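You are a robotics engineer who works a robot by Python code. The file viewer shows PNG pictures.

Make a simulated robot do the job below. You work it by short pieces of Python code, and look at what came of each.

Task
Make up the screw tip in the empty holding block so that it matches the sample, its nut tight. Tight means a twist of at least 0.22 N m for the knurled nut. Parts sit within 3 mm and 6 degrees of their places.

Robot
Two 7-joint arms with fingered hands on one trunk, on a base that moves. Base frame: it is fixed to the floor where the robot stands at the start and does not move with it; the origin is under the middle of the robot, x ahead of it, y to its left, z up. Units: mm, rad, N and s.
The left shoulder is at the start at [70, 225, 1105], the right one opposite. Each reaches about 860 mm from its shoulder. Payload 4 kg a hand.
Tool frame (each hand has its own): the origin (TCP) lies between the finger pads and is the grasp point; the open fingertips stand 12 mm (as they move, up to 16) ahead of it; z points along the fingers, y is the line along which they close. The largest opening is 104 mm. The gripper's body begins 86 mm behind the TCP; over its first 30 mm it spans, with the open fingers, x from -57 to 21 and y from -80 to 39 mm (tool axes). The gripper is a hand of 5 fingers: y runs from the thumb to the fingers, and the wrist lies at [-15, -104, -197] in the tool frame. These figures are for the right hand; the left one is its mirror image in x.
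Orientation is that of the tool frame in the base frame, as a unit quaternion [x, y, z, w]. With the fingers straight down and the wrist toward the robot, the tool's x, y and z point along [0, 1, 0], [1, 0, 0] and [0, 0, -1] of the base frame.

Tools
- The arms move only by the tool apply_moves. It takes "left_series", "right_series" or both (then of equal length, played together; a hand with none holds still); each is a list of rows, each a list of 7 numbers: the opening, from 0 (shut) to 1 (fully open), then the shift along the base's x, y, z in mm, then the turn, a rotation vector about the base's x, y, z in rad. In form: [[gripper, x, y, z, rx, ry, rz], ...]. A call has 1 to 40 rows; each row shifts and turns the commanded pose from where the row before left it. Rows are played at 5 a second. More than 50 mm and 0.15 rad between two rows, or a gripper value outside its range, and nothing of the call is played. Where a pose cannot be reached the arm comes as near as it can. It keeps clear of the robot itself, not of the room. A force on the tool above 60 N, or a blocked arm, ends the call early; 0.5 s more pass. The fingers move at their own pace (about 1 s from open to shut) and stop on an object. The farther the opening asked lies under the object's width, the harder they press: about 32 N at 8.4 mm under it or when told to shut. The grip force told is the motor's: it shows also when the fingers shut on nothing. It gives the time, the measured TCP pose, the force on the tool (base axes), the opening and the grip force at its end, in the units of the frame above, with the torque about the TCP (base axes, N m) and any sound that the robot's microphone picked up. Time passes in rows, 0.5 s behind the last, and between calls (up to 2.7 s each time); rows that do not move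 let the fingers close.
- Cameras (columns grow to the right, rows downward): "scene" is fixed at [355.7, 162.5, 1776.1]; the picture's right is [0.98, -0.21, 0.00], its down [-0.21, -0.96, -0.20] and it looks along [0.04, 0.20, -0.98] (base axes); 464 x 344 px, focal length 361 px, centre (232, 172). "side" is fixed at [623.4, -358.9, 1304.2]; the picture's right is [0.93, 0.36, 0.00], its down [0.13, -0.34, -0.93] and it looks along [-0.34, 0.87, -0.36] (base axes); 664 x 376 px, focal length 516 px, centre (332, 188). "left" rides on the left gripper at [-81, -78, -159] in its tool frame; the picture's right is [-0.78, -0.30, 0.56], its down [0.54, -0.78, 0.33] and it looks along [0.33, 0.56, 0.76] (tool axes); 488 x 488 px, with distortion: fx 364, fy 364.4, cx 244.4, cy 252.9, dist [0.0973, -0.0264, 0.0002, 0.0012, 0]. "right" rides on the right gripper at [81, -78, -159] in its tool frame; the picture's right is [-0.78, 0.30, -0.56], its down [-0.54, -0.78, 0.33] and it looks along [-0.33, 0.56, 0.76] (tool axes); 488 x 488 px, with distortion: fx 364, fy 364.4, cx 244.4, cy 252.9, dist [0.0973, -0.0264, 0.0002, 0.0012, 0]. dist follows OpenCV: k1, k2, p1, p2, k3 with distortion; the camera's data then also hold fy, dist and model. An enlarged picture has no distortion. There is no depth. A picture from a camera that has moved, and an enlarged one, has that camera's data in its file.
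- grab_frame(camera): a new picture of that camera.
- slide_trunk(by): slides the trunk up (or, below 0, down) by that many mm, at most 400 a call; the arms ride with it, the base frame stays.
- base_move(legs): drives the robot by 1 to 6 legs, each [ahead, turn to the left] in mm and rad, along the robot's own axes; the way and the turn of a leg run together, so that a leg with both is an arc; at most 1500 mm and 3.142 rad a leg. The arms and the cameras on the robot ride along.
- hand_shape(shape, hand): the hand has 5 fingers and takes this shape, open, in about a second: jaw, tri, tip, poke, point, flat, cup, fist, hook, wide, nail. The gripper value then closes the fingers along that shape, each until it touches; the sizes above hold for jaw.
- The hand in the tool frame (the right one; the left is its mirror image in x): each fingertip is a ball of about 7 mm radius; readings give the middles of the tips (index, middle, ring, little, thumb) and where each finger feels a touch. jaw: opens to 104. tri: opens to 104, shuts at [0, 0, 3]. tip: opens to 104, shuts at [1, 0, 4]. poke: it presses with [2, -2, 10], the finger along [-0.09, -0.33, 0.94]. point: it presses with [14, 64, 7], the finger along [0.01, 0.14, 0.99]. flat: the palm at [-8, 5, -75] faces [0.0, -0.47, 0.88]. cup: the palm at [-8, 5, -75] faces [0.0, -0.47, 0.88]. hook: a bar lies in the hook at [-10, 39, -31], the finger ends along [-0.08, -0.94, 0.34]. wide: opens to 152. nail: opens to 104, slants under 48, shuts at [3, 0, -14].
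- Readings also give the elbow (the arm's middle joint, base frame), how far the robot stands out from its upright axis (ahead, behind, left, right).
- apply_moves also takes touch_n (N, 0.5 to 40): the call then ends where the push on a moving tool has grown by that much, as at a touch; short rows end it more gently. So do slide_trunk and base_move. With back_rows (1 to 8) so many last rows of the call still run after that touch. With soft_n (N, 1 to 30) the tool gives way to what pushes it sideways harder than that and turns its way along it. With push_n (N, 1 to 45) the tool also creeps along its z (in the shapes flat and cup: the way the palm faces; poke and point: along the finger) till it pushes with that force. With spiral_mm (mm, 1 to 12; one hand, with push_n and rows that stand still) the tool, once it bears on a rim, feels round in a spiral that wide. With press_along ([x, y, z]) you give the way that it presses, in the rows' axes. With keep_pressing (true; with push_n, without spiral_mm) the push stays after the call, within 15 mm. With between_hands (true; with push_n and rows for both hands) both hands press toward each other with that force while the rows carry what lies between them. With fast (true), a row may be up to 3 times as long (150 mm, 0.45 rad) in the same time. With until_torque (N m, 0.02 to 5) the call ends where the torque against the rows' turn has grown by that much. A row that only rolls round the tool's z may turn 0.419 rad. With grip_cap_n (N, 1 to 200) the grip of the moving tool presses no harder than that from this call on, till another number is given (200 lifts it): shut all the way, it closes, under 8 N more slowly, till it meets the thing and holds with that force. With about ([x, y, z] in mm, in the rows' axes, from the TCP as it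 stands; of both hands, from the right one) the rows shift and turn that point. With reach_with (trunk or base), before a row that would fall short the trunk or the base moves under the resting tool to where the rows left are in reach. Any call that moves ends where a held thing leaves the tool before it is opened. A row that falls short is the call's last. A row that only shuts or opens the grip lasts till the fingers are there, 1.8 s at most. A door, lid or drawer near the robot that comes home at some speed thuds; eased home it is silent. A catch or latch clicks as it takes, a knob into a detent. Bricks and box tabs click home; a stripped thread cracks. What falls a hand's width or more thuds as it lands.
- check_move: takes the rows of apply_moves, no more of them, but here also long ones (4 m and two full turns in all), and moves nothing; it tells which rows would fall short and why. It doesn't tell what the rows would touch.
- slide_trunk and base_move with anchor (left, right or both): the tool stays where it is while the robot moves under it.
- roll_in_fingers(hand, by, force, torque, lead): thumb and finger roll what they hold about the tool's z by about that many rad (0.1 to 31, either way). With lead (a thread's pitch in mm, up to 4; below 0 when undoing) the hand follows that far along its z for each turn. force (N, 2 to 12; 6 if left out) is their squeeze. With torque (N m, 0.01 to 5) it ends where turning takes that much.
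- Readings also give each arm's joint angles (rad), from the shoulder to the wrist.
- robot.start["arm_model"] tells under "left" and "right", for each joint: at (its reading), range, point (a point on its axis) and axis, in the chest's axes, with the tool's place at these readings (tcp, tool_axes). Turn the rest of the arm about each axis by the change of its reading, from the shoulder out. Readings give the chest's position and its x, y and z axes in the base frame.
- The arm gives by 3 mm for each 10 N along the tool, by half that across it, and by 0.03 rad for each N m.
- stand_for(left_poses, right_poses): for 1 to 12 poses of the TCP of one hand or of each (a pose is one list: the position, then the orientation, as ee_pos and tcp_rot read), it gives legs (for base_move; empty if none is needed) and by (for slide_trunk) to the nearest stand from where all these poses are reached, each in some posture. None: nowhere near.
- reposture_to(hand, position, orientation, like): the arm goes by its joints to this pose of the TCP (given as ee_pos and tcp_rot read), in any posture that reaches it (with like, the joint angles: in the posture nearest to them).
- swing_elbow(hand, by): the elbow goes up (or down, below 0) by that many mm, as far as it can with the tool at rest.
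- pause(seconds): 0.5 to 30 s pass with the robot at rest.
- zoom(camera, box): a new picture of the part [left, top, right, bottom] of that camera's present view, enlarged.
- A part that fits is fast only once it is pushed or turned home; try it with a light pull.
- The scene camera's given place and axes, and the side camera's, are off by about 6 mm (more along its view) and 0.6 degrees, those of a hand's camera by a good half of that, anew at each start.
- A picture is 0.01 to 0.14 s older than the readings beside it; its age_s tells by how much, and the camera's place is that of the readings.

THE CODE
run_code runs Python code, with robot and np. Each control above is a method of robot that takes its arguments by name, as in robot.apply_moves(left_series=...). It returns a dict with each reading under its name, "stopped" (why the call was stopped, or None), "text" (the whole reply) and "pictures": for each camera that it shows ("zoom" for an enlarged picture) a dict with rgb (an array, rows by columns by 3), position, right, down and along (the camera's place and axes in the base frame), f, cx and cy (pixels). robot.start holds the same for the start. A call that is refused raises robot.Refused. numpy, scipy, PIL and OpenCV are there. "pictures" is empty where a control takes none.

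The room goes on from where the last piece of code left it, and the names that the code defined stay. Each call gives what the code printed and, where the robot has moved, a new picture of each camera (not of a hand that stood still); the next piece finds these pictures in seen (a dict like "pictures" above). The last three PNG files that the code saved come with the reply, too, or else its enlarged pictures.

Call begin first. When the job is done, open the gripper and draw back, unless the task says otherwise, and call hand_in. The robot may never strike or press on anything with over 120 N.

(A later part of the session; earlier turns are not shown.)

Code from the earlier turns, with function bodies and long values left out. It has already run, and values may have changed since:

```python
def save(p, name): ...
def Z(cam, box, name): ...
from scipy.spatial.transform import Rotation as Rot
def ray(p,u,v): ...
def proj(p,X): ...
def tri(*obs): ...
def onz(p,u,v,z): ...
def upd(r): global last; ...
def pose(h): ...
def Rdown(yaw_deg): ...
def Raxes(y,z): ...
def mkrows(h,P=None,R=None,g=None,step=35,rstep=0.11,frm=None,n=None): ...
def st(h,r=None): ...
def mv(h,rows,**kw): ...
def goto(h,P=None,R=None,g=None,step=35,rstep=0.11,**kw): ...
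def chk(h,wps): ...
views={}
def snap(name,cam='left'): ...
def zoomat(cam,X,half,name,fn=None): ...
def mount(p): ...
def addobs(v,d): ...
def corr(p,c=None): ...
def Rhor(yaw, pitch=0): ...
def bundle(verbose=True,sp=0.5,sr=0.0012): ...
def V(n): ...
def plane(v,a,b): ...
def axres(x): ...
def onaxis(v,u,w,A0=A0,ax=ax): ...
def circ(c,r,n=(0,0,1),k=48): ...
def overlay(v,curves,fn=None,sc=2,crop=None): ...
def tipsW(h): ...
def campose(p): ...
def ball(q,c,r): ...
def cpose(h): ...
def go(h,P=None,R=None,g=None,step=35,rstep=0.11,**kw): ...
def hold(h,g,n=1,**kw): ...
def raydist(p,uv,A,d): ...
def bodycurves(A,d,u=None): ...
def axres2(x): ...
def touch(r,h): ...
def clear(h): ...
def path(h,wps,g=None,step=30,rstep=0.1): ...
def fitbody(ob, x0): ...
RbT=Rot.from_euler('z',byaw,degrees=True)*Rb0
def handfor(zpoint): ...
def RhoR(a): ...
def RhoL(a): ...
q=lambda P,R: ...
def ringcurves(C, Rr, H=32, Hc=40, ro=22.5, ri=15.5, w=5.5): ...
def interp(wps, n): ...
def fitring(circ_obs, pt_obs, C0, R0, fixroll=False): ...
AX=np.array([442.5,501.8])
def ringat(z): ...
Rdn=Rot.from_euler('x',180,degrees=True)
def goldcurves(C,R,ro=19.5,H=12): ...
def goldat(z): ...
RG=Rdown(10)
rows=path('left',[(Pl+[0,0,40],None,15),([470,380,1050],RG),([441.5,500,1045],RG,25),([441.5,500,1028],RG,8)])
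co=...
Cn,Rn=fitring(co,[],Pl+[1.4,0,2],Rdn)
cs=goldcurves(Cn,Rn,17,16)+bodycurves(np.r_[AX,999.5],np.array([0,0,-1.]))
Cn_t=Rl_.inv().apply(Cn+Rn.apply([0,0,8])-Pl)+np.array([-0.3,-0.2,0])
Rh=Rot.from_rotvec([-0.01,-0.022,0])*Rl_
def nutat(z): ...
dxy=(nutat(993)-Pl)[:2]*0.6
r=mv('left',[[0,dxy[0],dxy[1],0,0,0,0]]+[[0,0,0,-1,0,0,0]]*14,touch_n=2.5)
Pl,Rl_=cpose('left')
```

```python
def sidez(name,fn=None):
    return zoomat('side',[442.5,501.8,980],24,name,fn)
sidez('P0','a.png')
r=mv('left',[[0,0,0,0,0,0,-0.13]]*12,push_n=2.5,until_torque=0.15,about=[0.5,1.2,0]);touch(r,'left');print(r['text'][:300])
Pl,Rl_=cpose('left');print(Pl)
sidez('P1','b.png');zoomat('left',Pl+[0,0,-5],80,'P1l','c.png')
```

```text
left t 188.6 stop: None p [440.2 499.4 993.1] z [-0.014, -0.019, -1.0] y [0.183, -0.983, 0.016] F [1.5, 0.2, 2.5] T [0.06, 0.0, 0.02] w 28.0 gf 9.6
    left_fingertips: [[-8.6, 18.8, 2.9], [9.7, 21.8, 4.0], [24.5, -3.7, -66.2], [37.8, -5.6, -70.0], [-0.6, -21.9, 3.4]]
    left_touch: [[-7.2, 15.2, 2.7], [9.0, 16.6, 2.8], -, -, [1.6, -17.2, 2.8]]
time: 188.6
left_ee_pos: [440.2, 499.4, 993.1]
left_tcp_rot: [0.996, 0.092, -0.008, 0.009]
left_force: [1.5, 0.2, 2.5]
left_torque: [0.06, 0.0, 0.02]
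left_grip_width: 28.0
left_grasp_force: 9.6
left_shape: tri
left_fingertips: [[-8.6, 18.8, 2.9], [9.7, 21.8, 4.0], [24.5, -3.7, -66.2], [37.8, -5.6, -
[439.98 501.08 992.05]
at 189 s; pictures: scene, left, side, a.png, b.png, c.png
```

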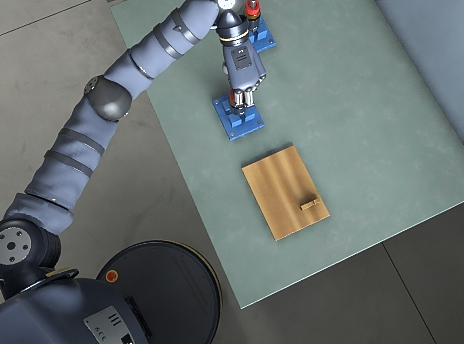

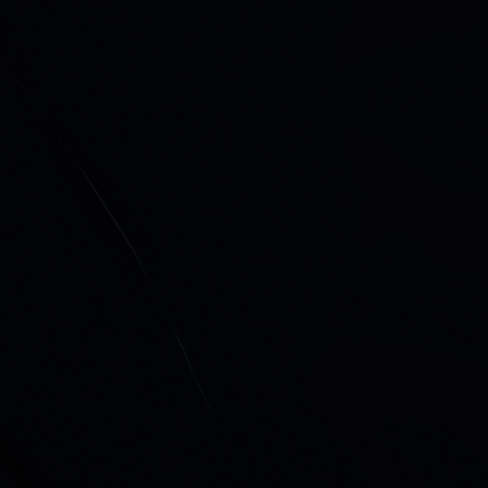

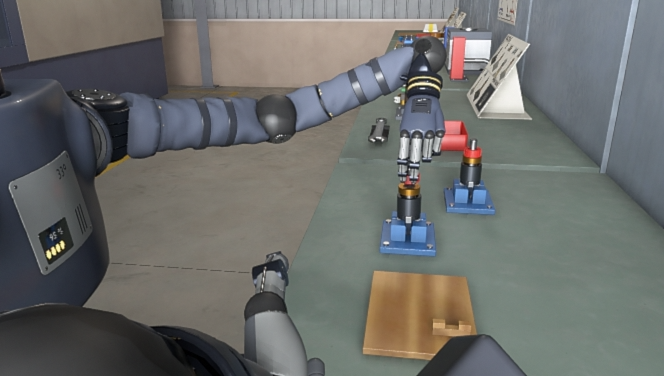

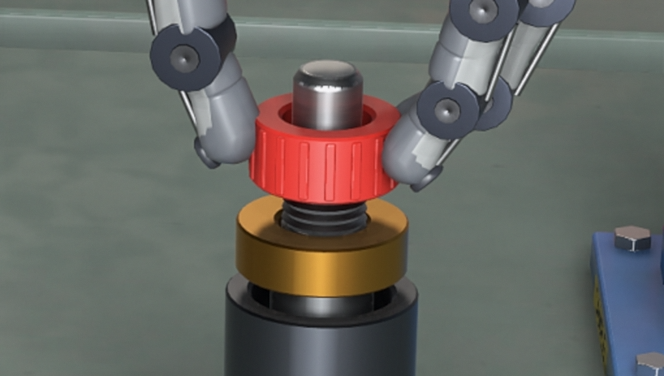

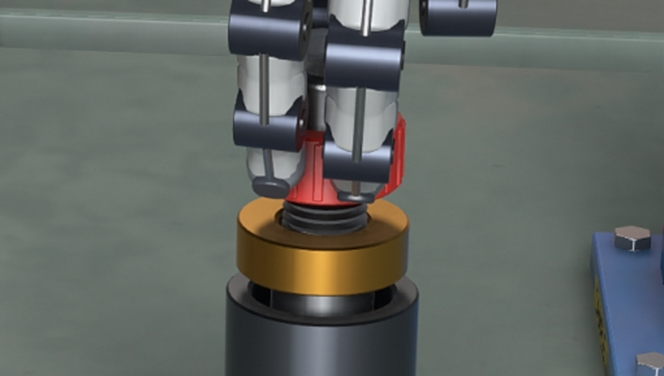

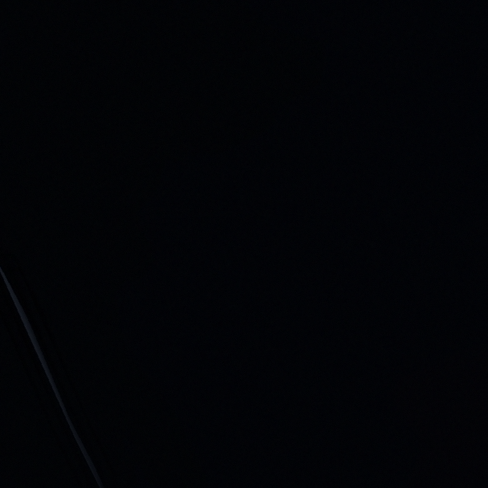

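```python
hold('left',0.42);hold('left',0.55)
r=mv('left',[[0.55,0,0,0,0,0,0.13]]*12);touch(r,'left')
Pl,Rl_=cpose('left');print(Pl)
sidez('P2','b.png');zoomat('left',Pl+[0,0,-5],80,'P2l','c.png')
```

```text
left t 190.1 stop: None p [439.8 500.3 992.7] z [-0.014, -0.019, -1.0] y [0.183, -0.983, 0.016] F [0.8, 0.6, 0.5] T [0.03, -0.01, -0.05] w 43.2 gf 0.0
left t 190.8 stop: None p [439.8 500.4 992.6] z [-0.014, -0.019, -1.0] y [0.183, -0.983, 0.016] F [-0.5, -0.1, 0.3] T [0.0, 0.03, 0.0] w 54.8 gf 0.0
left t 193.6 stop: None p [440.5 500.4 993.4] z [0.023, -0.016, -1.0] y [0.985, 0.173, 0.02] F [0.0, 0.3, 0.5] T [0.03, 0.0, 0.04] w 54.8 gf 0.1
    left_fingertips: [[-9.9, 35.5, 3.8], [9.3, 35.3, 4.1], [25.1, -6.9, -55.0], [36.5, -8.1, -61.5], [-0.1, -35.9, 3.0]]
[439.69 500.18 992.29]
at 194 s; pictures: scene, left, side, b.png, c.png
```

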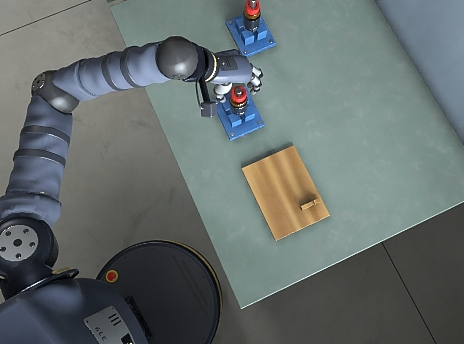

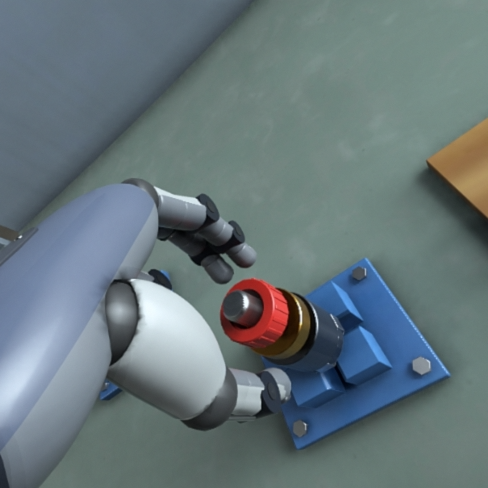

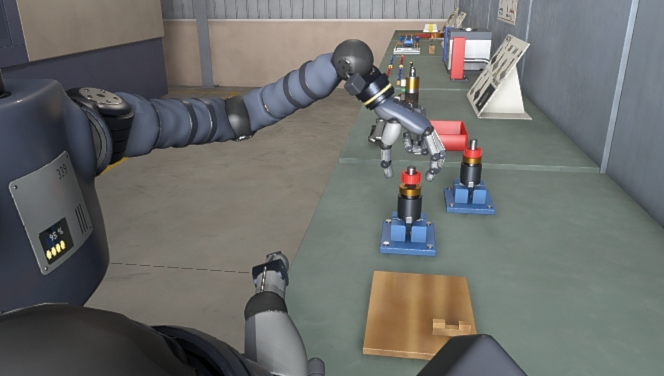

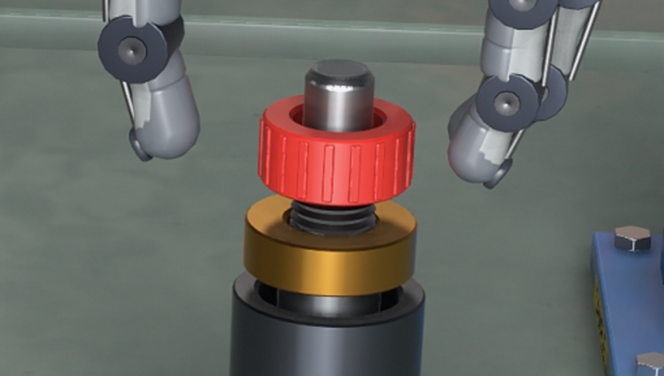

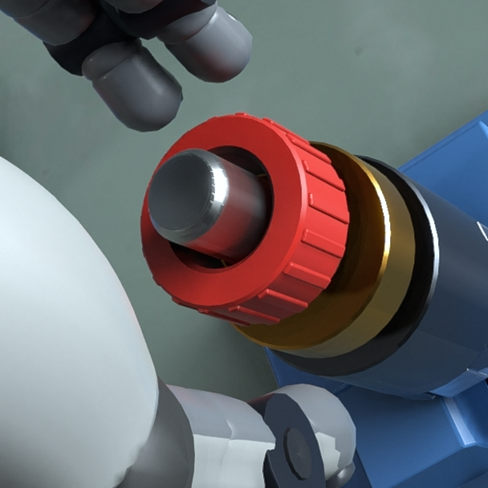

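```python
mv('left',[[0.55,0,0,12,0,0,0]]*4)
r=upd(robot.hand_shape(shape='tip',hand='left'));touch(r,'left')
r=hold('left',0.52);touch(r,'left')
RG=Rdown(10)
go('left',[441.5,499.8,1012],RG,step=8)
go('left',[441.5,499.8,990.5],RG,step=4,touch_n=3)
Pl,Rl_=cpose('left')
sidez('P3','b.png');zoomat('left',Pl+[0,0,-5],80,'P3l','c.png')
```

```text
left t 194.7 stop: None p [ 439.8  500.2 1042. ] z [0.018, -0.015, -1.0] y [0.986, 0.168, 0.015] F [0.2, -0.3, 0.2] T [-0.01, 0.02, 0.02] w 54.8 gf 0.0
    left_fingertips: [[-0.9, 56.3, 3.8], [8.4, -3.7, -44.4], [25.1, -6.9, -55.0], [36.5, -8.1, -61.5], [-0.8, -59.8, 1.0]]
left t 197.2 stop: None p [ 439.8  500.3 1041.5] z [0.018, -0.015, -1.0] y [0.986, 0.168, 0.015] F [-0.3, 0.4, 0.5] T [0.02, -0.03, 0.03] w 48.3 gf 0.1
    left_mean force: [-0.05, 0.11, 0.14]
    left_fingertips: [[0.6, 31.2, 4.1], [8.8, -3.2, -46.9], [24.5, -6.8, -55.7], [35.8, -7.5, -63.1], [-0.4, -31.0, 3.1]]
left t 198.4 stop: None p [ 443.7  499.7 1010.5] z [-0.006, -0.0, -1.0] y [0.984, 0.176, -0.006] F [0.7, 0.0, -0.5] T [0.04, -0.04, -0.04] w 53.5 gf 0.0
   cam-pose [ 443.3   498.53 1009.04] err [ 1.8  -1.27 -2.96] [-0.09  0.19  0.2 ]
left t 199.8 stop: None p [440.7 500.5 994. ] z [-0.004, -0.002, -1.0] y [0.984, 0.176, -0.004] F [0.4, 0.4, -0.9] T [-0.03, -0.01, -0.02] w 53.5 gf 0.0
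   cam-pose [441.71 500.92 990.3 ] err [ 0.21  1.12 -0.2 ] [-0.1   0.21  0.22]
at 200 s; pictures: scene, side, b.png, c.png
```

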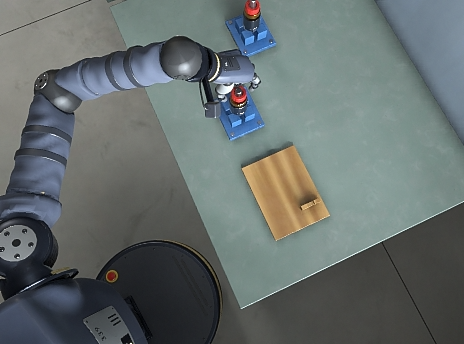

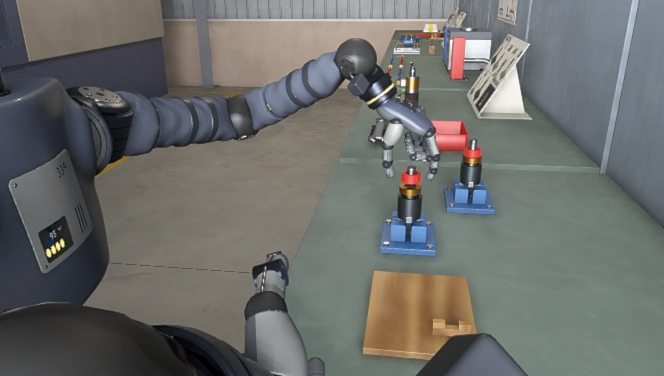

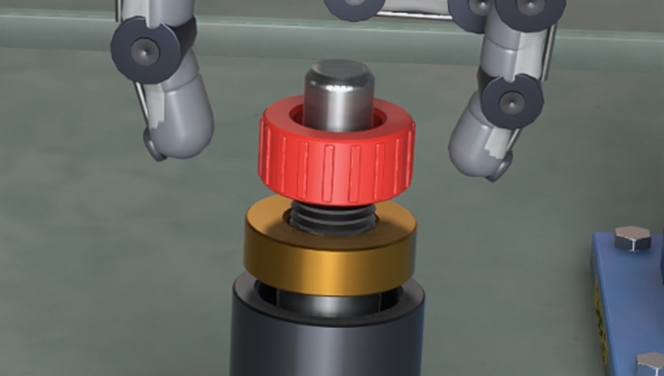

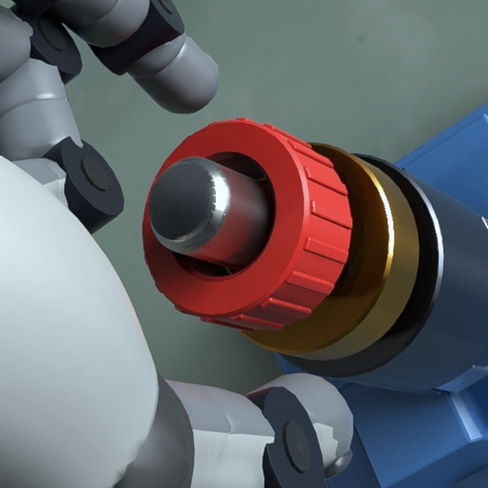

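```python
mv('left',[[0.52,0.3,-0.6,-1.5,0,0,0]])
hold('left',0.42)
r=upd(robot.roll_in_fingers(hand='left',by=6.28,force=6,lead=2.5,torque=0.12));print(r['text'])
Pl,Rl_=cpose('left');print(Pl)
sidez('P4','b.png');zoomat('left',Pl+[0,0,-5],80,'P4l','c.png')
```

```text
left t 200.4 stop: None p [441.1 499.8 990.9] z [-0.004, -0.002, -1.0] y [0.984, 0.176, -0.004] F [-0.3, -1.0, 0.0] T [0.01, 0.01, 0.01] w 53.5 gf 0.0
left t 201.3 stop: None p [441.3 500.2 991.1] z [-0.004, -0.002, -1.0] y [0.984, 0.176, -0.004] F [0.8, 0.3, -0.9] T [0.01, 0.02, 0.0] w 41.7 gf 0.0
time: 224.3
left_ee_pos: [443.1, 499.9, 990.1]
left_tcp_rot: [0.642, 0.767, -0.002, -0.001]
left_force: [1.1, 0.4, 0.8]
left_mean force: [0.18, 0.26, -0.07]
left_torque: [-0.01, 0.01, -0.03]
left_grip_width: 39.7
left_grasp_force: 0.0
left_shape: tip
left_fingertips: [[-1.0, 27.3, 3.6], [8.1, -2.8, -50.8], [25.9, -7.0, -57.5], [36.1, -7.1, -64.7], [0.9, -26.8, 2.8]]
left_joint angles: [1.197, 1.025, -0.813, 1.747, 1.175, -1.44, 0.408]
left_elbow: [64.3, 550.7, 1052.3]
right_ee_pos: [500.3, -119.3, 1102.3]
right_tcp_rot: [-0.685, -0.184, 0.061, 0.702]
right_force: [-0.2, 0.0, 0.6]
right_mean force: [-0.18, -0.03, 0.11]
right_torque: [0.01, -0.01, -0.01]
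right_grip_width: 66.7
right_grasp_force: 0.0
right_shape: tri
right_fingertips: [[9.0, 41.4, 3.8], [-8.2, 41.3, 4.1], [-24.9, -6.5, -54.7], [-36.6, -8.5, -61.2], [-0.1, -42.0, 2.9]]
right_joint angles: [1.197, 1.491, -0.873, 1.82, 2.44, -1.424, 1.885]
right_elbow: [295.7, -482.7, 1107.0]
trunk travel left (down, up): [-601.0, 339.0]
robot x, y, heading: [-0.5, -2.1, 0.345]
stands out: [635.0, 270.0, 578.0, 615.0]
chest position: [-0.8, 0.9, 1109.3]
chest axes: [[0.941, 0.3383, -0.0001], [-0.3383, 0.941, 0.0], [0.0001, 0.0, 1.0]]
fingers rolled: 6.248
strokes: 10
[440.13 500.35 987.59]
at 224 s; pictures: scene, left, side, b.png, c.png
```

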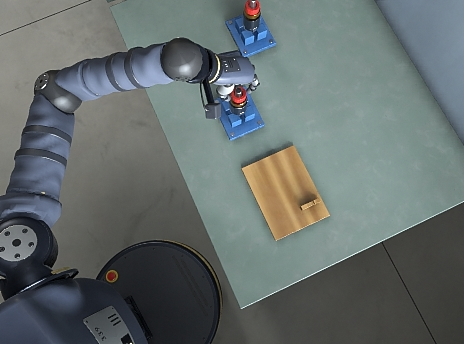

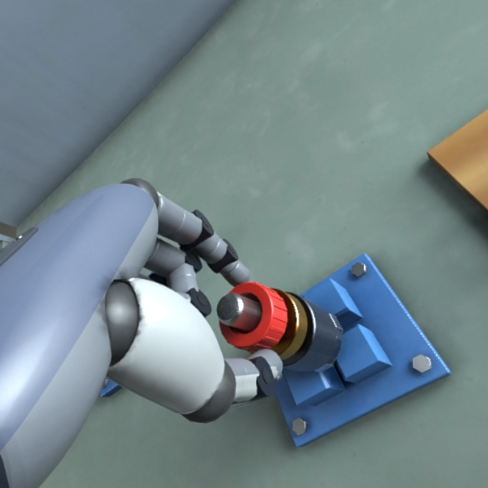

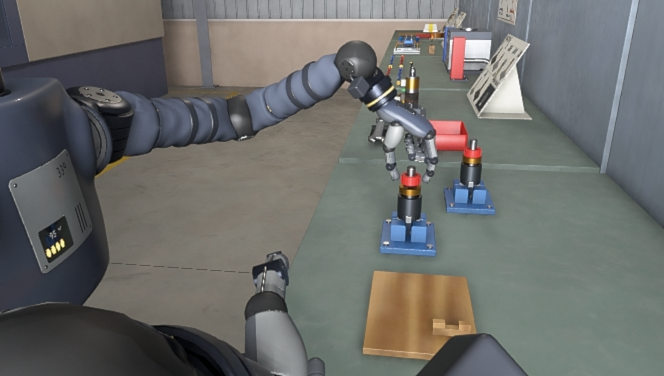

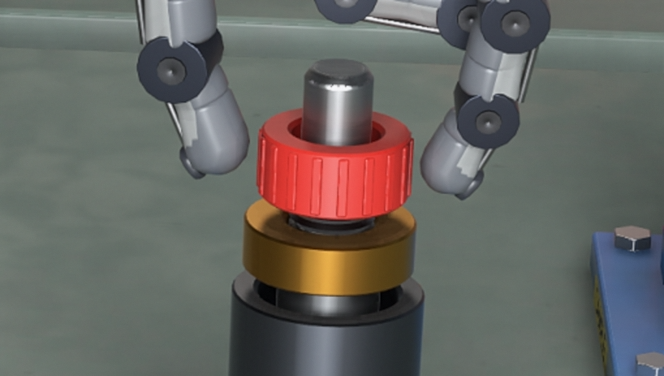

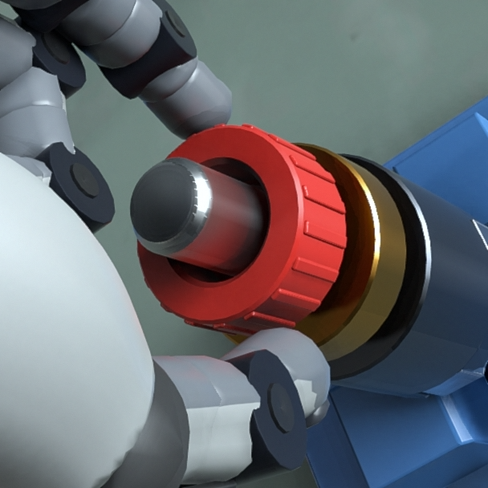

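```python
mv('left',[[0.40,0,0,-1.0,0,0,0]])
r=upd(robot.roll_in_fingers(hand='left',by=16,force=6,lead=3.0,torque=0.10));print(r['stopped']);print('\n'.join(l for l in r['text'].split('\n') if not l.startswith(('right','chest','robot','stands','trunk'))))
Pl,Rl_=cpose('left');print(Pl)
sidez('P5','b.png');zoomat('left',Pl+[0,0,-5],80,'P5l','c.png')
```

```text
left t 224.8 stop: None p [441.8 499.5 988.7] z [-0.004, -0.002, -1.0] y [0.984, 0.176, -0.004] F [-0.5, 0.0, 0.1] T [-0.02, 0.02, -0.05] w 39.7 gf 0.1
None
time: 278.6
left_ee_pos: [442.6, 500.5, 980.8]
left_tcp_rot: [0.641, 0.768, -0.001, -0.002]
left_force: [0.3, -0.8, 1.4]
left_mean force: [0.2, 0.15, 0.05]
left_torque: [0.01, -0.02, -0.02]
left_grip_width: 41.3
left_grasp_force: 0.0
left_shape: tip
left_fingertips: [[-0.5, 26.4, 3.1], [7.8, -2.9, -52.5], [25.3, -6.2, -59.3], [35.8, -6.3, -66.1], [-0.3, -27.4, 3.8]]
left_touch: [-, [9.6, 9.5, -25.0], -, -, -]
left_joint angles: [1.178, 1.028, -0.817, 1.752, 1.166, -1.421, 0.41]
left_elbow: [61.0, 554.3, 1051.1]
fingers rolled: 16.005
strokes: 26
[440.64 499.95 981.83]
at 279 s; pictures: scene, left, side, b.png, c.png
```

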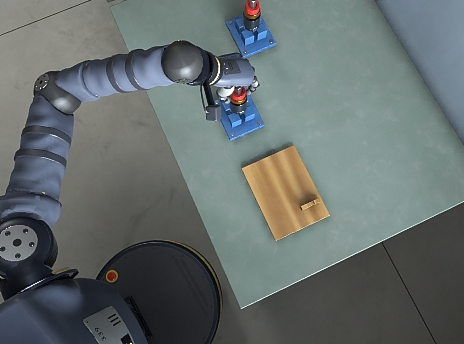

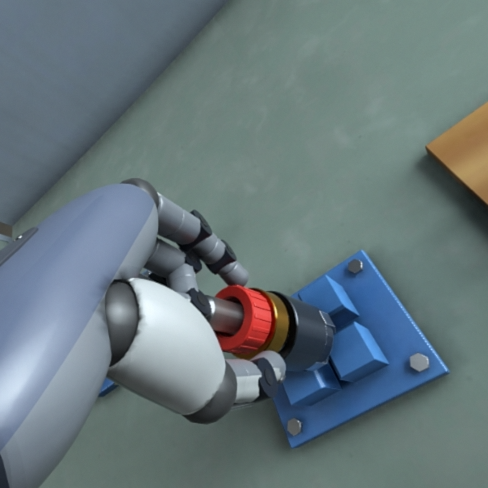

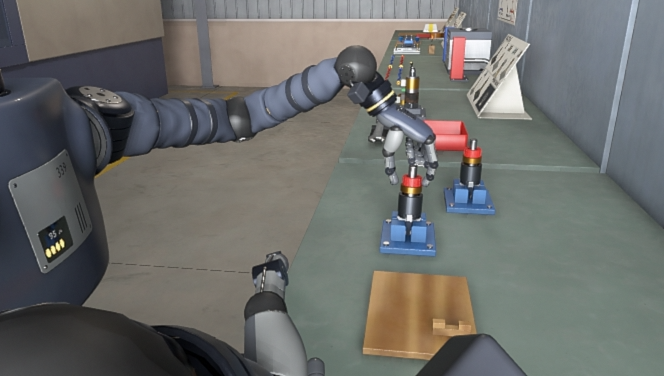

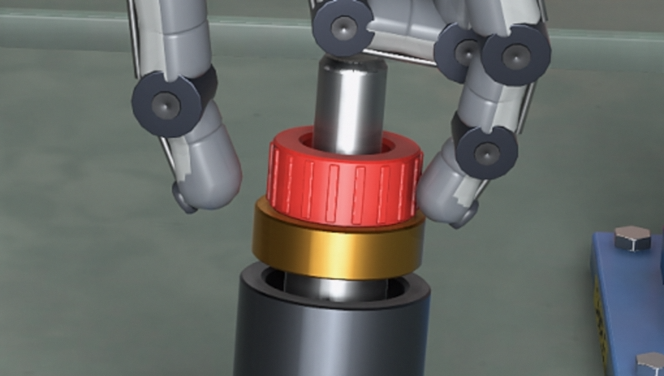

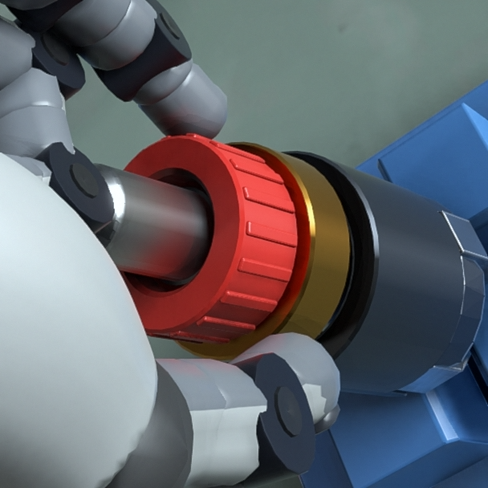

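```python
zoomat('side',[442.5,501.8,940],50,'P6s','a.png')
hold('left',0.55)
r=mv('left',[[0.55,0,0,6,0,0,0]]*9,touch_n=4);touch(r,'left')
zoomat('side',[442.5,501.8,940],50,'P7s','b.png');zoomat('left',[442.5,501.8,950],100,'P7','c.png');zoomat('scene',[443,502,940],35,'P7c')
```

```text
left t 279.4 stop: None p [442.2 498.5 983.9] z [-0.0, 0.003, -1.0] y [0.984, 0.178, 0.0] F [-0.6, 0.2, 5.0] T [0.05, -0.03, 0.02] w 56.0 gf 0.1
left t 282.0 stop: None p [ 442.1  500.1 1035.1] z [-0.004, 0.001, -1.0] y [0.984, 0.179, -0.004] F [0.2, -0.2, 0.3] T [0.0, 0.0, 0.0] w 56.4 gf 0.1
    left_fingertips: [[-0.5, 35.4, 4.7], [9.2, -3.6, -47.7], [24.6, -7.2, -54.7], [36.1, -8.0, -61.7], [-0.5, -37.0, 2.7]]
at 282 s; pictures: scene, left, side, a.png, b.png, c.png
```

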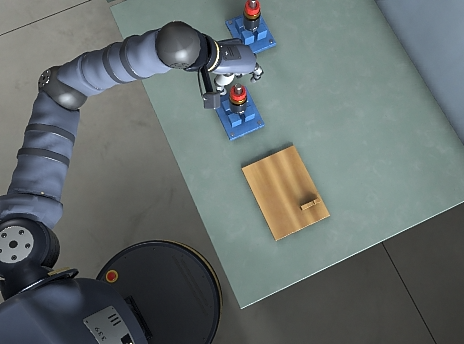

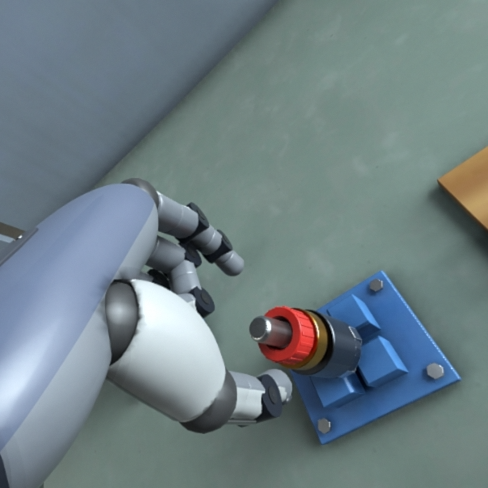

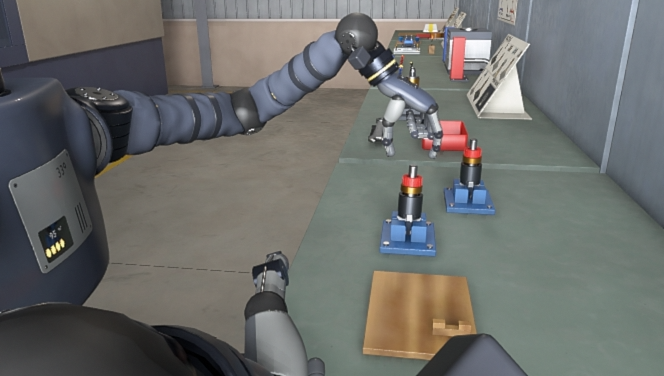

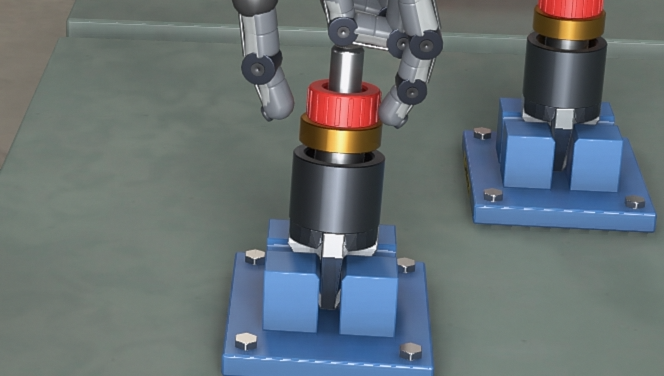

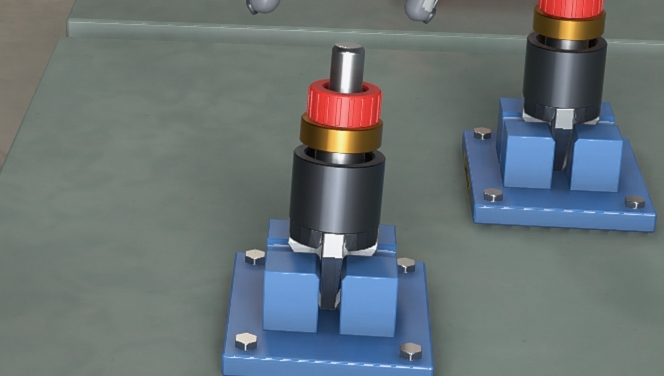

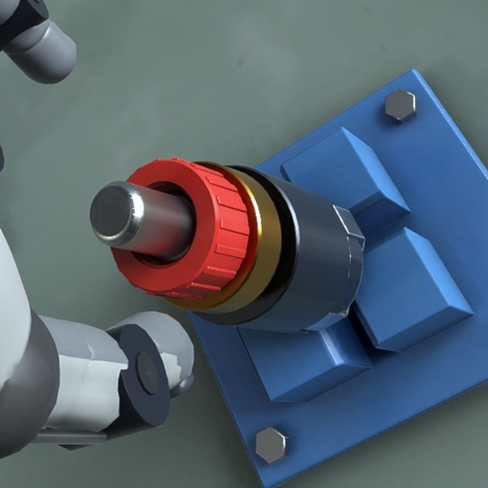

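```python
save(views['P7c'],'a.png')
print(tri((V('P7'),111,212),(V('P7s'),348,46)))
ob=[('P7',(111,212),[0,0,-5]),('P7s',(348,46),[0,0,-5]),('P7s',(324,234),[22,4.5,82.3]),('P7s',(344,234),[22,-4.5,82.3]),('P7s',(323,255),[22,4.5,92.3]),('P7s',(342,256),[22,-4.5,92.3]),
('P7',(334,205),[22,-4.5,82.3]),('P7',(349,233),[22,4.5,82.3]),('P7',(349,210),[22,-4.5,92.3]),('P7',(364,238),[22,4.5,92.3])]
Ab,Rb=fitbody(ob,np.r_[442,502,1000,RbT.as_rotvec()])
print(Ab+Rb.apply([0,0,-5]),Ab+Rb.apply([0,0,82.3]),Ab+Rb.apply([0,0,128]),np.degrees((Rb*RbT.inv()).as_rotvec()))
cs=bodycurves(Ab,Rb.apply([0,0,1]),Rb.apply([1,0,0]))
overlay('P7s',cs,'b.png');overlay('P7c',cs,'c.png')
```

```text
(array([ 444.25,  512.95, 1004.09]), array([0.63, 0.63]))
[ 0.57  0.74  0.74  0.68  0.64 -0.4   0.08  0.37  0.37 -1.06  0.27 -0.76  0.55  0.57  0.23  0.04  0.24  0.52 -0.11 -0.21]
[ 444.35  513.48 1002.91] [443.65 504.13 916.12] [443.28 499.23 870.68] [-6.16  0.4  -1.15]
at 282 s; pictures: a.png, b.png, c.png
```

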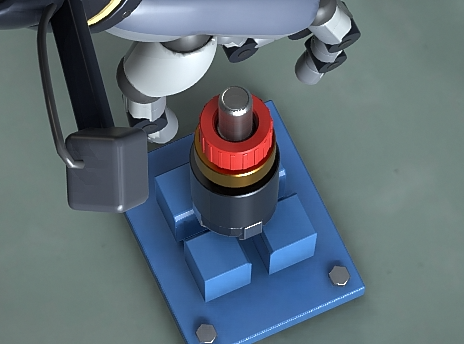

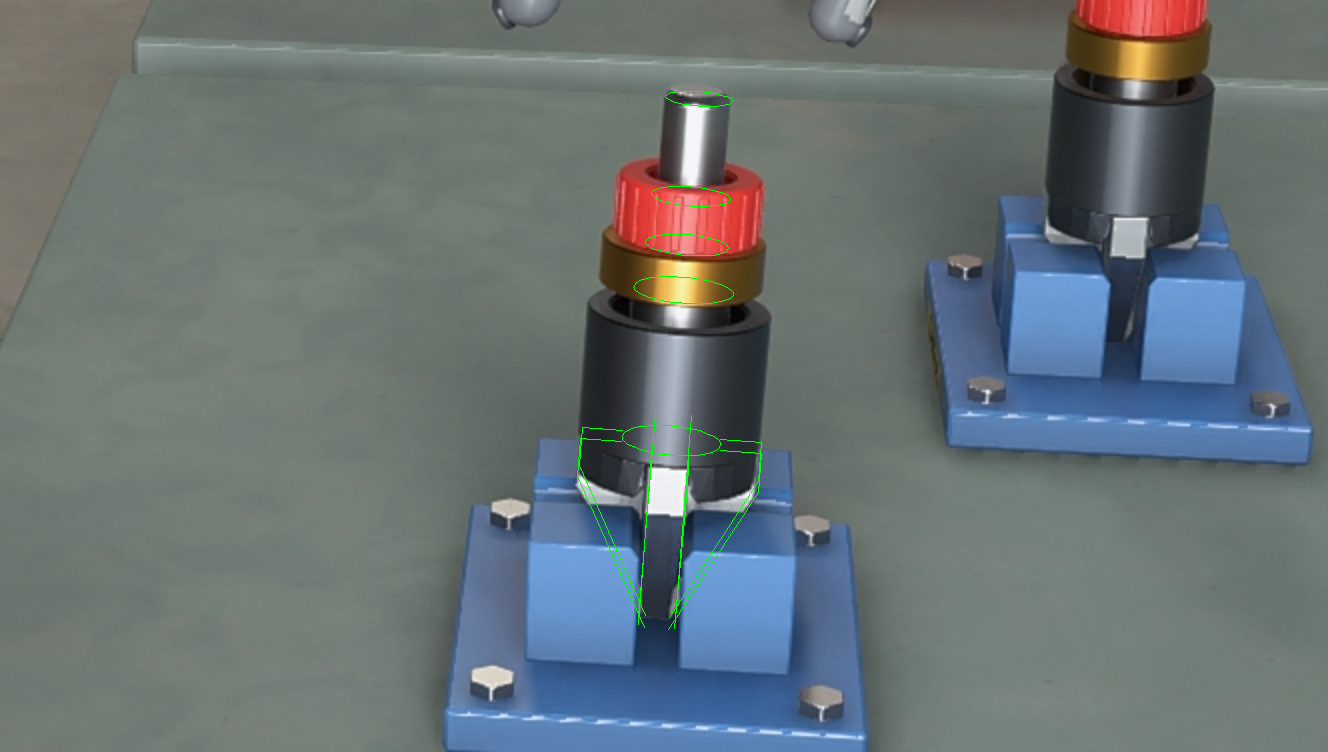

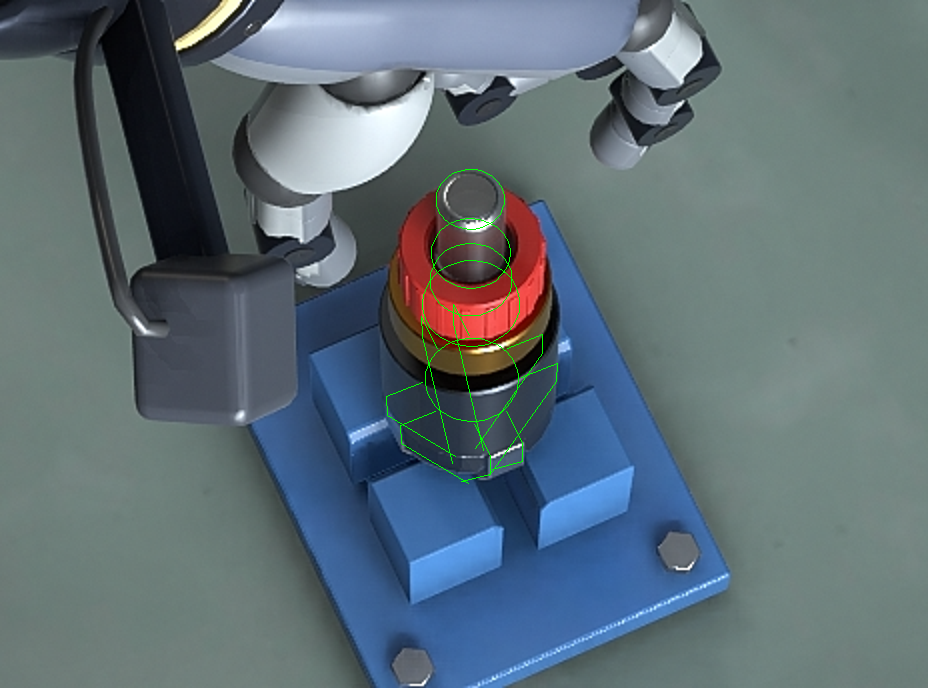

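```python
r=upd(robot.hand_shape(shape='tri',hand='left'))
hold('left',0.56)
zb=Rb.apply([0,0,1])
Rt=Rot.from_rotvec(np.cross([0,0,-1],zb))
RG=Rt*Rdown(25)
Nm=Ab+zb*23.5+[0,0,1.2]
T=Nm-RG.apply([1.5,1.0,5.0]);print(T)
go('left',T-zb*45,RG,step=8,rstep=0.06)
go('left',T-zb*14,RG,step=6,touch_n=3)
go('left',T,None,step=3,touch_n=3)
Pl,Rl_=cpose('left')
sidez('Q1','b.png');zoomat('left',Pl+[0,0,-5],80,'Q1l','c.png')
```

```text
left t 284.2 stop: None p [ 442.1  500.1 1034.7] z [-0.004, -0.002, -1.0] y [0.984, 0.178, -0.004] F [-0.7, -0.3, -0.7] T [0.0, -0.02, 0.04] w 58.4 gf 0.1
[443.89 509.19 980.94]
left t 285.6 stop: None p [ 444.3  514.1 1026.9] z [-0.009, -0.103, -0.995] y [0.908, 0.417, -0.052] F [0.8, -0.3, -0.2] T [-0.01, -0.01, -0.02] w 58.1 gf 0.1
   cam-pose [ 444.59  514.45 1027.13] err [0.33 0.43 1.45] [ 0.27  0.03 -0.31]
left t 287.4 stop: None p [442.7 511.  994.3] z [-0.004, -0.111, -0.994] y [0.905, 0.423, -0.051] F [-0.3, 0.2, -0.6] T [0.01, 0.0, 0.0] w 58.1 gf 0.2
   cam-pose [442.54 511.46 994.39] err [-1.47  0.76 -0.47] [-0.14 -0.29  0.22]
left t 288.8 stop: None p [446.6 508.2 981.8] z [-0.004, -0.111, -0.994] y [0.905, 0.423, -0.051] F [0.4, -0.5, -0.4] T [-0.01, -0.01, -0.01] w 58.1 gf 0.0
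   cam-pose [444.53 506.32 980.96] err [ 0.64 -2.87  0.02] None
at 289 s; pictures: scene, left, side, b.png, c.png
```

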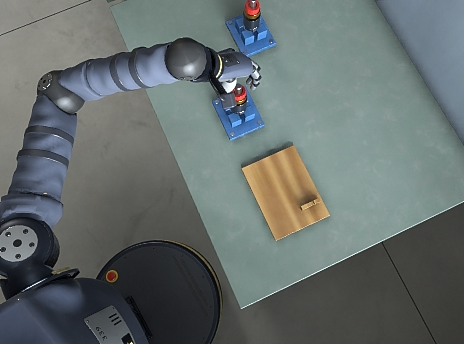

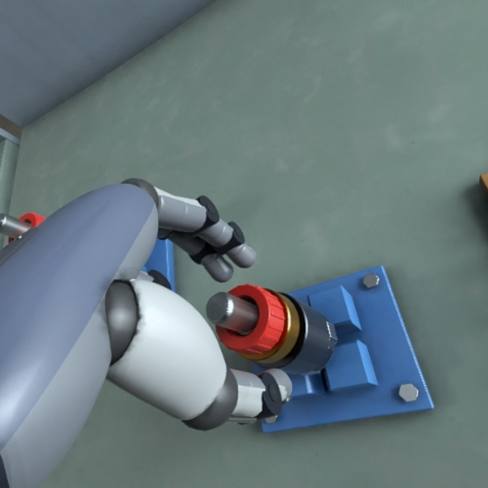

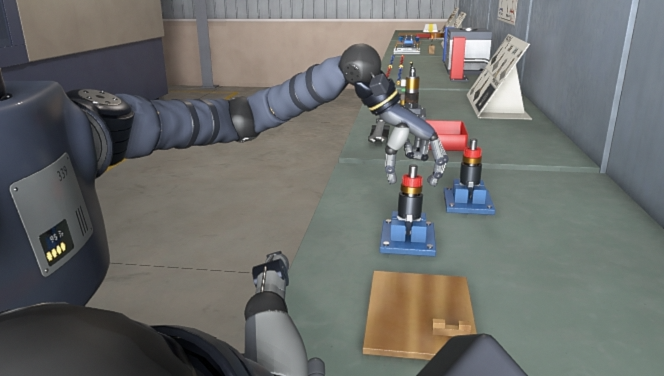

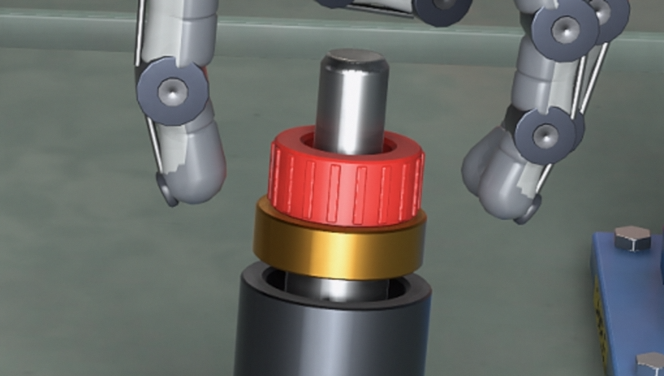

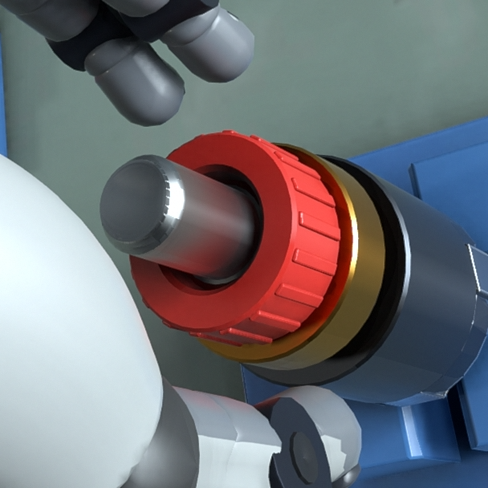

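```python
mv('left',[[0.56,-0.4,1.0,0,0,0,0]])
hold('left',0.42)
r=hold('left',0.0,3,grip_cap_n=20);touch(r,'left')
Pl,Rl_=cpose('left');print(Pl)
RG=Rdown(25)
T=np.array([442.1,499.3,Pl[2]+4.5])
rows=mkrows('left',T,RG,n=8,frm=(Pl,Rl_))+[[0]*7]*2
r=mv('left',rows,touch_n=14);touch(r,'left')
Pl,Rl_=cpose('left');print(Pl)
zoomat('side',[442.5,501.8,940],50,'Q2s','a.png')
r=mv('left',[[0,0,0,-0.8,0,0,0]]*10,touch_n=8);touch(r,'left')
Pl,Rl_=cpose('left');print(Pl)
zoomat('side',[442.5,501.8,940],50,'Q3s','b.png');zoomat('left',[442.5,501.8,950],110,'Q3','c.png');zoomat('scene',[443,502,940],35,'Q3c')
```

```text
left t 289.2 stop: None p [444.7 508.8 982.2] z [-0.004, -0.111, -0.994] y [0.905, 0.423, -0.051] F [0.2, 0.2, 0.7] T [0.0, 0.02, 0.0] w 58.1 gf 0.0
left t 290.5 stop: None p [444.7 508.8 982.4] z [-0.004, -0.111, -0.994] y [0.905, 0.423, -0.051] F [0.1, -0.2, 1.1] T [-0.04, 0.01, 0.02] w 44.0 gf 0.1
left t 292.6 stop: None p [444.7 508.6 982.2] z [-0.004, -0.111, -0.994] y [0.905, 0.423, -0.051] F [0.1, -0.6, 0.5] T [-0.03, -0.01, -0.01] w 26.4 gf 15.9
    left_mean force: [-0.19, -0.34, 0.16]
    left_fingertips: [[-8.4, 18.2, 3.3], [8.9, 19.2, 3.8], [23.9, -6.5, -64.1], [36.0, -7.2, -69.0], [-1.1, -22.9, 2.9]]
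    left_touch: [[-7.4, 13.9, 4.4], [7.6, 14.9, 4.1], -, -, [0.5, -17.9, 2.6]]
[443.77 508.96 980.13]
left t 294.8 stop: None p [443.7 499.8 984.5] z [-0.003, -0.001, -1.0] y [0.906, 0.423, -0.003] F [0.4, 0.4, -6.4] T [0.04, -0.05, 0.04] w 24.1 gf 19.5
    left_mean force: [0.68, 0.24, -6.07]
    left_fingertips: [[-10.2, 17.8, 4.7], [8.2, 19.1, 3.8], [24.7, -4.1, -65.7], [37.3, -6.2, -70.8], [0.0, -21.7, 2.8]]
    left_touch: [[-8.3, 13.8, 4.4], [6.7, 15.6, 3.7], -, -, [0.8, -17.2, 2.9]]
[443.59 500.15 984.28]
left t 297.1 stop: None p [442.8 499.6 981.6] z [0.002, -0.001, -1.0] y [0.906, 0.424, 0.001] F [1.9, 0.5, 3.8] T [0.07, -0.01, 0.05] w 24.9 gf 19.9
    left_fingertips: [[-10.2, 17.8, 4.7], [8.2, 19.1, 3.8], [24.7, -4.1, -65.7], [37.3, -6.2, -70.8], [0.0, -21.7, 2.8]]
    left_touch: [[-7.8, 14.2, 4.0], [8.4, 15.1, 5.6], -, -, [-0.2, -17.6, 3.4]]
[443.72 499.63 980.96]
at 297 s; pictures: scene, left, side, a.png, b.png, c.png
```

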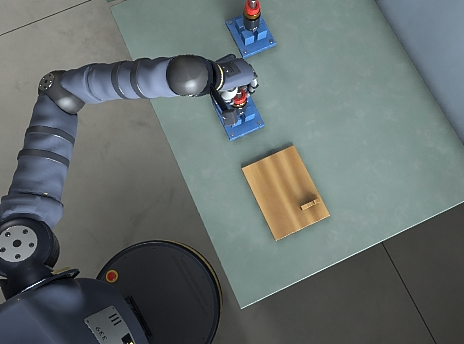

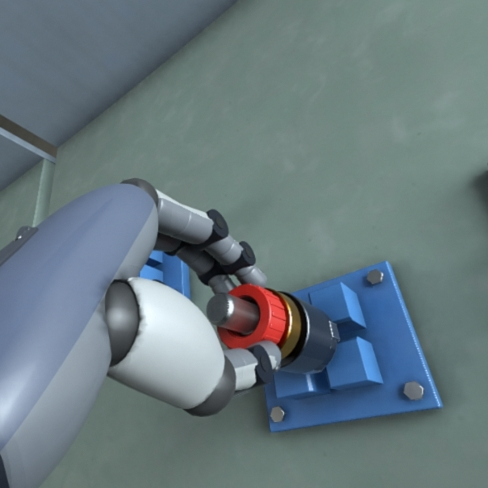

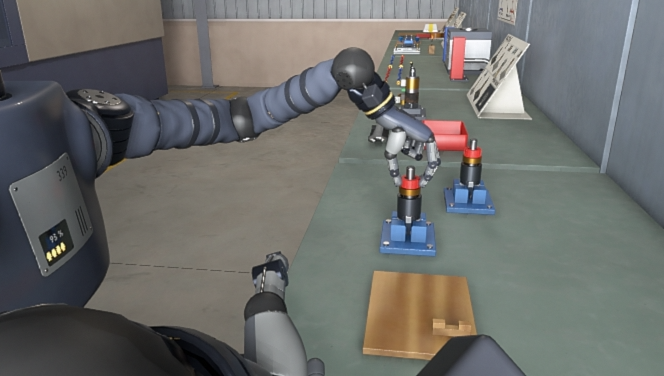

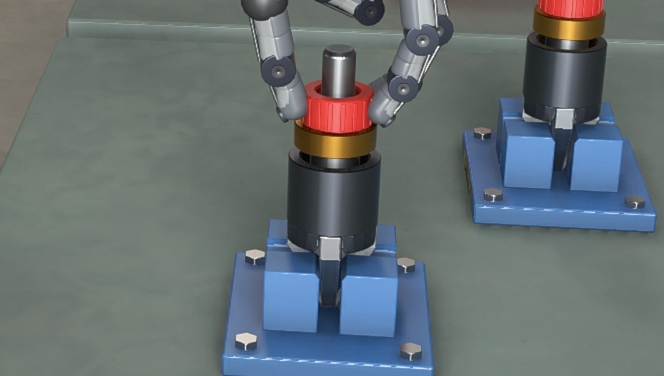

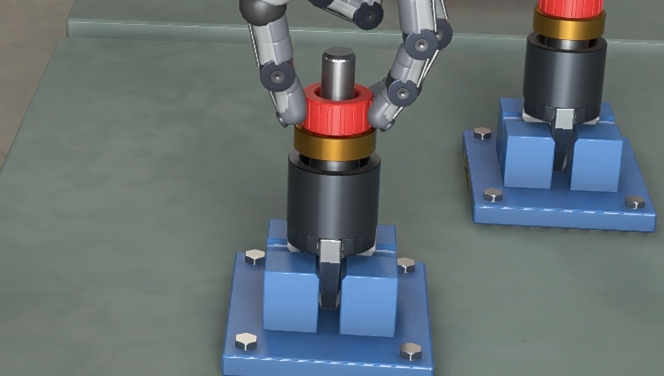

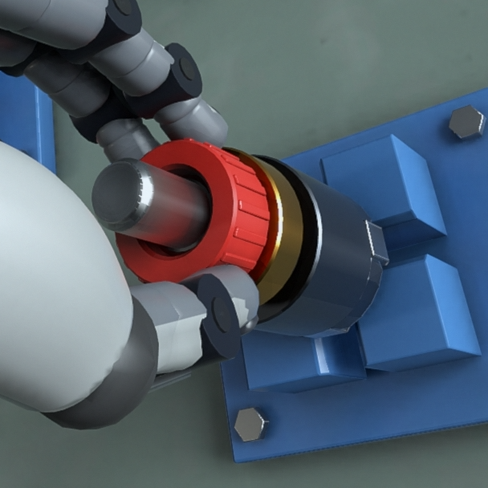

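```python
r=hold('left',0.0,2,grip_cap_n=26);touch(r,'left')
sidez('Q4','a.png')
r=mv('left',[[0,0,0,0,0,0,-0.035]]*24,until_torque=0.30,about=[-1.0,-0.5,0]);touch(r,'left')
Ts=[]
for i in range(4):
    r=upd(robot.pause(seconds=0.5));Ts.append(r['left_torque'])
print(np.array(Ts),np.mean(Ts,0));touch(r,'left')
Pl,Rl_=cpose('left');print(Pl,np.degrees((Rl_*Rdown(0).inv()).as_rotvec()))
sidez('Q5','b.png');zoomat('left',Pl+[0,0,-5],80,'Q5l','c.png')
```

```text
left t 297.6 stop: None p [442.6 499.5 981.5] z [0.003, 0.001, -1.0] y [0.906, 0.424, 0.003] F [0.2, 0.4, 4.5] T [0.03, -0.07, -0.01] w 23.6 gf 26.1
    left_mean force: [1.17, 0.4, 4.49]
    left_fingertips: [[-10.2, 17.8, 4.7], [8.2, 19.1, 3.0], [24.7, -4.1, -65.7], [37.3, -6.2, -70.8], [-1.3, -21.8, 3.0]]
    left_touch: [[-7.0, 14.4, 4.6], [8.0, 15.1, 4.1], -, -, [0.7, -16.9, 2.8]]
left t 301.1 stop: stopped in row 9 (left hand): the torque grew by the amount asked; the commanded pose is now the measured one p [442.9 499.2 981.9] z [0.003, 0.003, -1.0] y [0.984, 0.179, 0.003] F [-0.2, -0.2, 0.8] T [0.02, -0.05, 0.31] w 22.8 gf 26.2
    left_fingertips: [[-7.8, 18.6, 4.4], [8.8, 19.3, 3.8], [24.7, -4.1, -65.7], [37.3, -6.2, -70.8], [-1.9, -21.1, 3.7]]
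    left_touch: [[-7.2, 16.0, 3.9], [8.2, 14.9, 4.4], -, -, [-0.6, -18.9, 3.4]]
[[ 0.    0.    0.33]
 [ 0.01  0.01  0.31]
 [ 0.03 -0.06  0.31]
 [ 0.01 -0.07  0.25]] [ 0.01 -0.03  0.3 ]
    left_mean force: [-0.05, 0.91, 1.22]
    left_fingertips: [[-9.7, 18.8, 4.0], [8.8, 19.3, 3.8], [24.7, -4.1, -65.7], [37.3, -6.2, -70.8], [3.8, -21.3, 2.5]]
    left_touch: [[-7.5, 15.3, 3.9], [7.3, 15.1, 5.0], -, -, [4.5, -16.8, 2.5]]
[442.04 499.24 980.78] [ 0.13 -0.31 10.14]
at 303 s; pictures: scene, left, side, a.png, b.png, c.png
```

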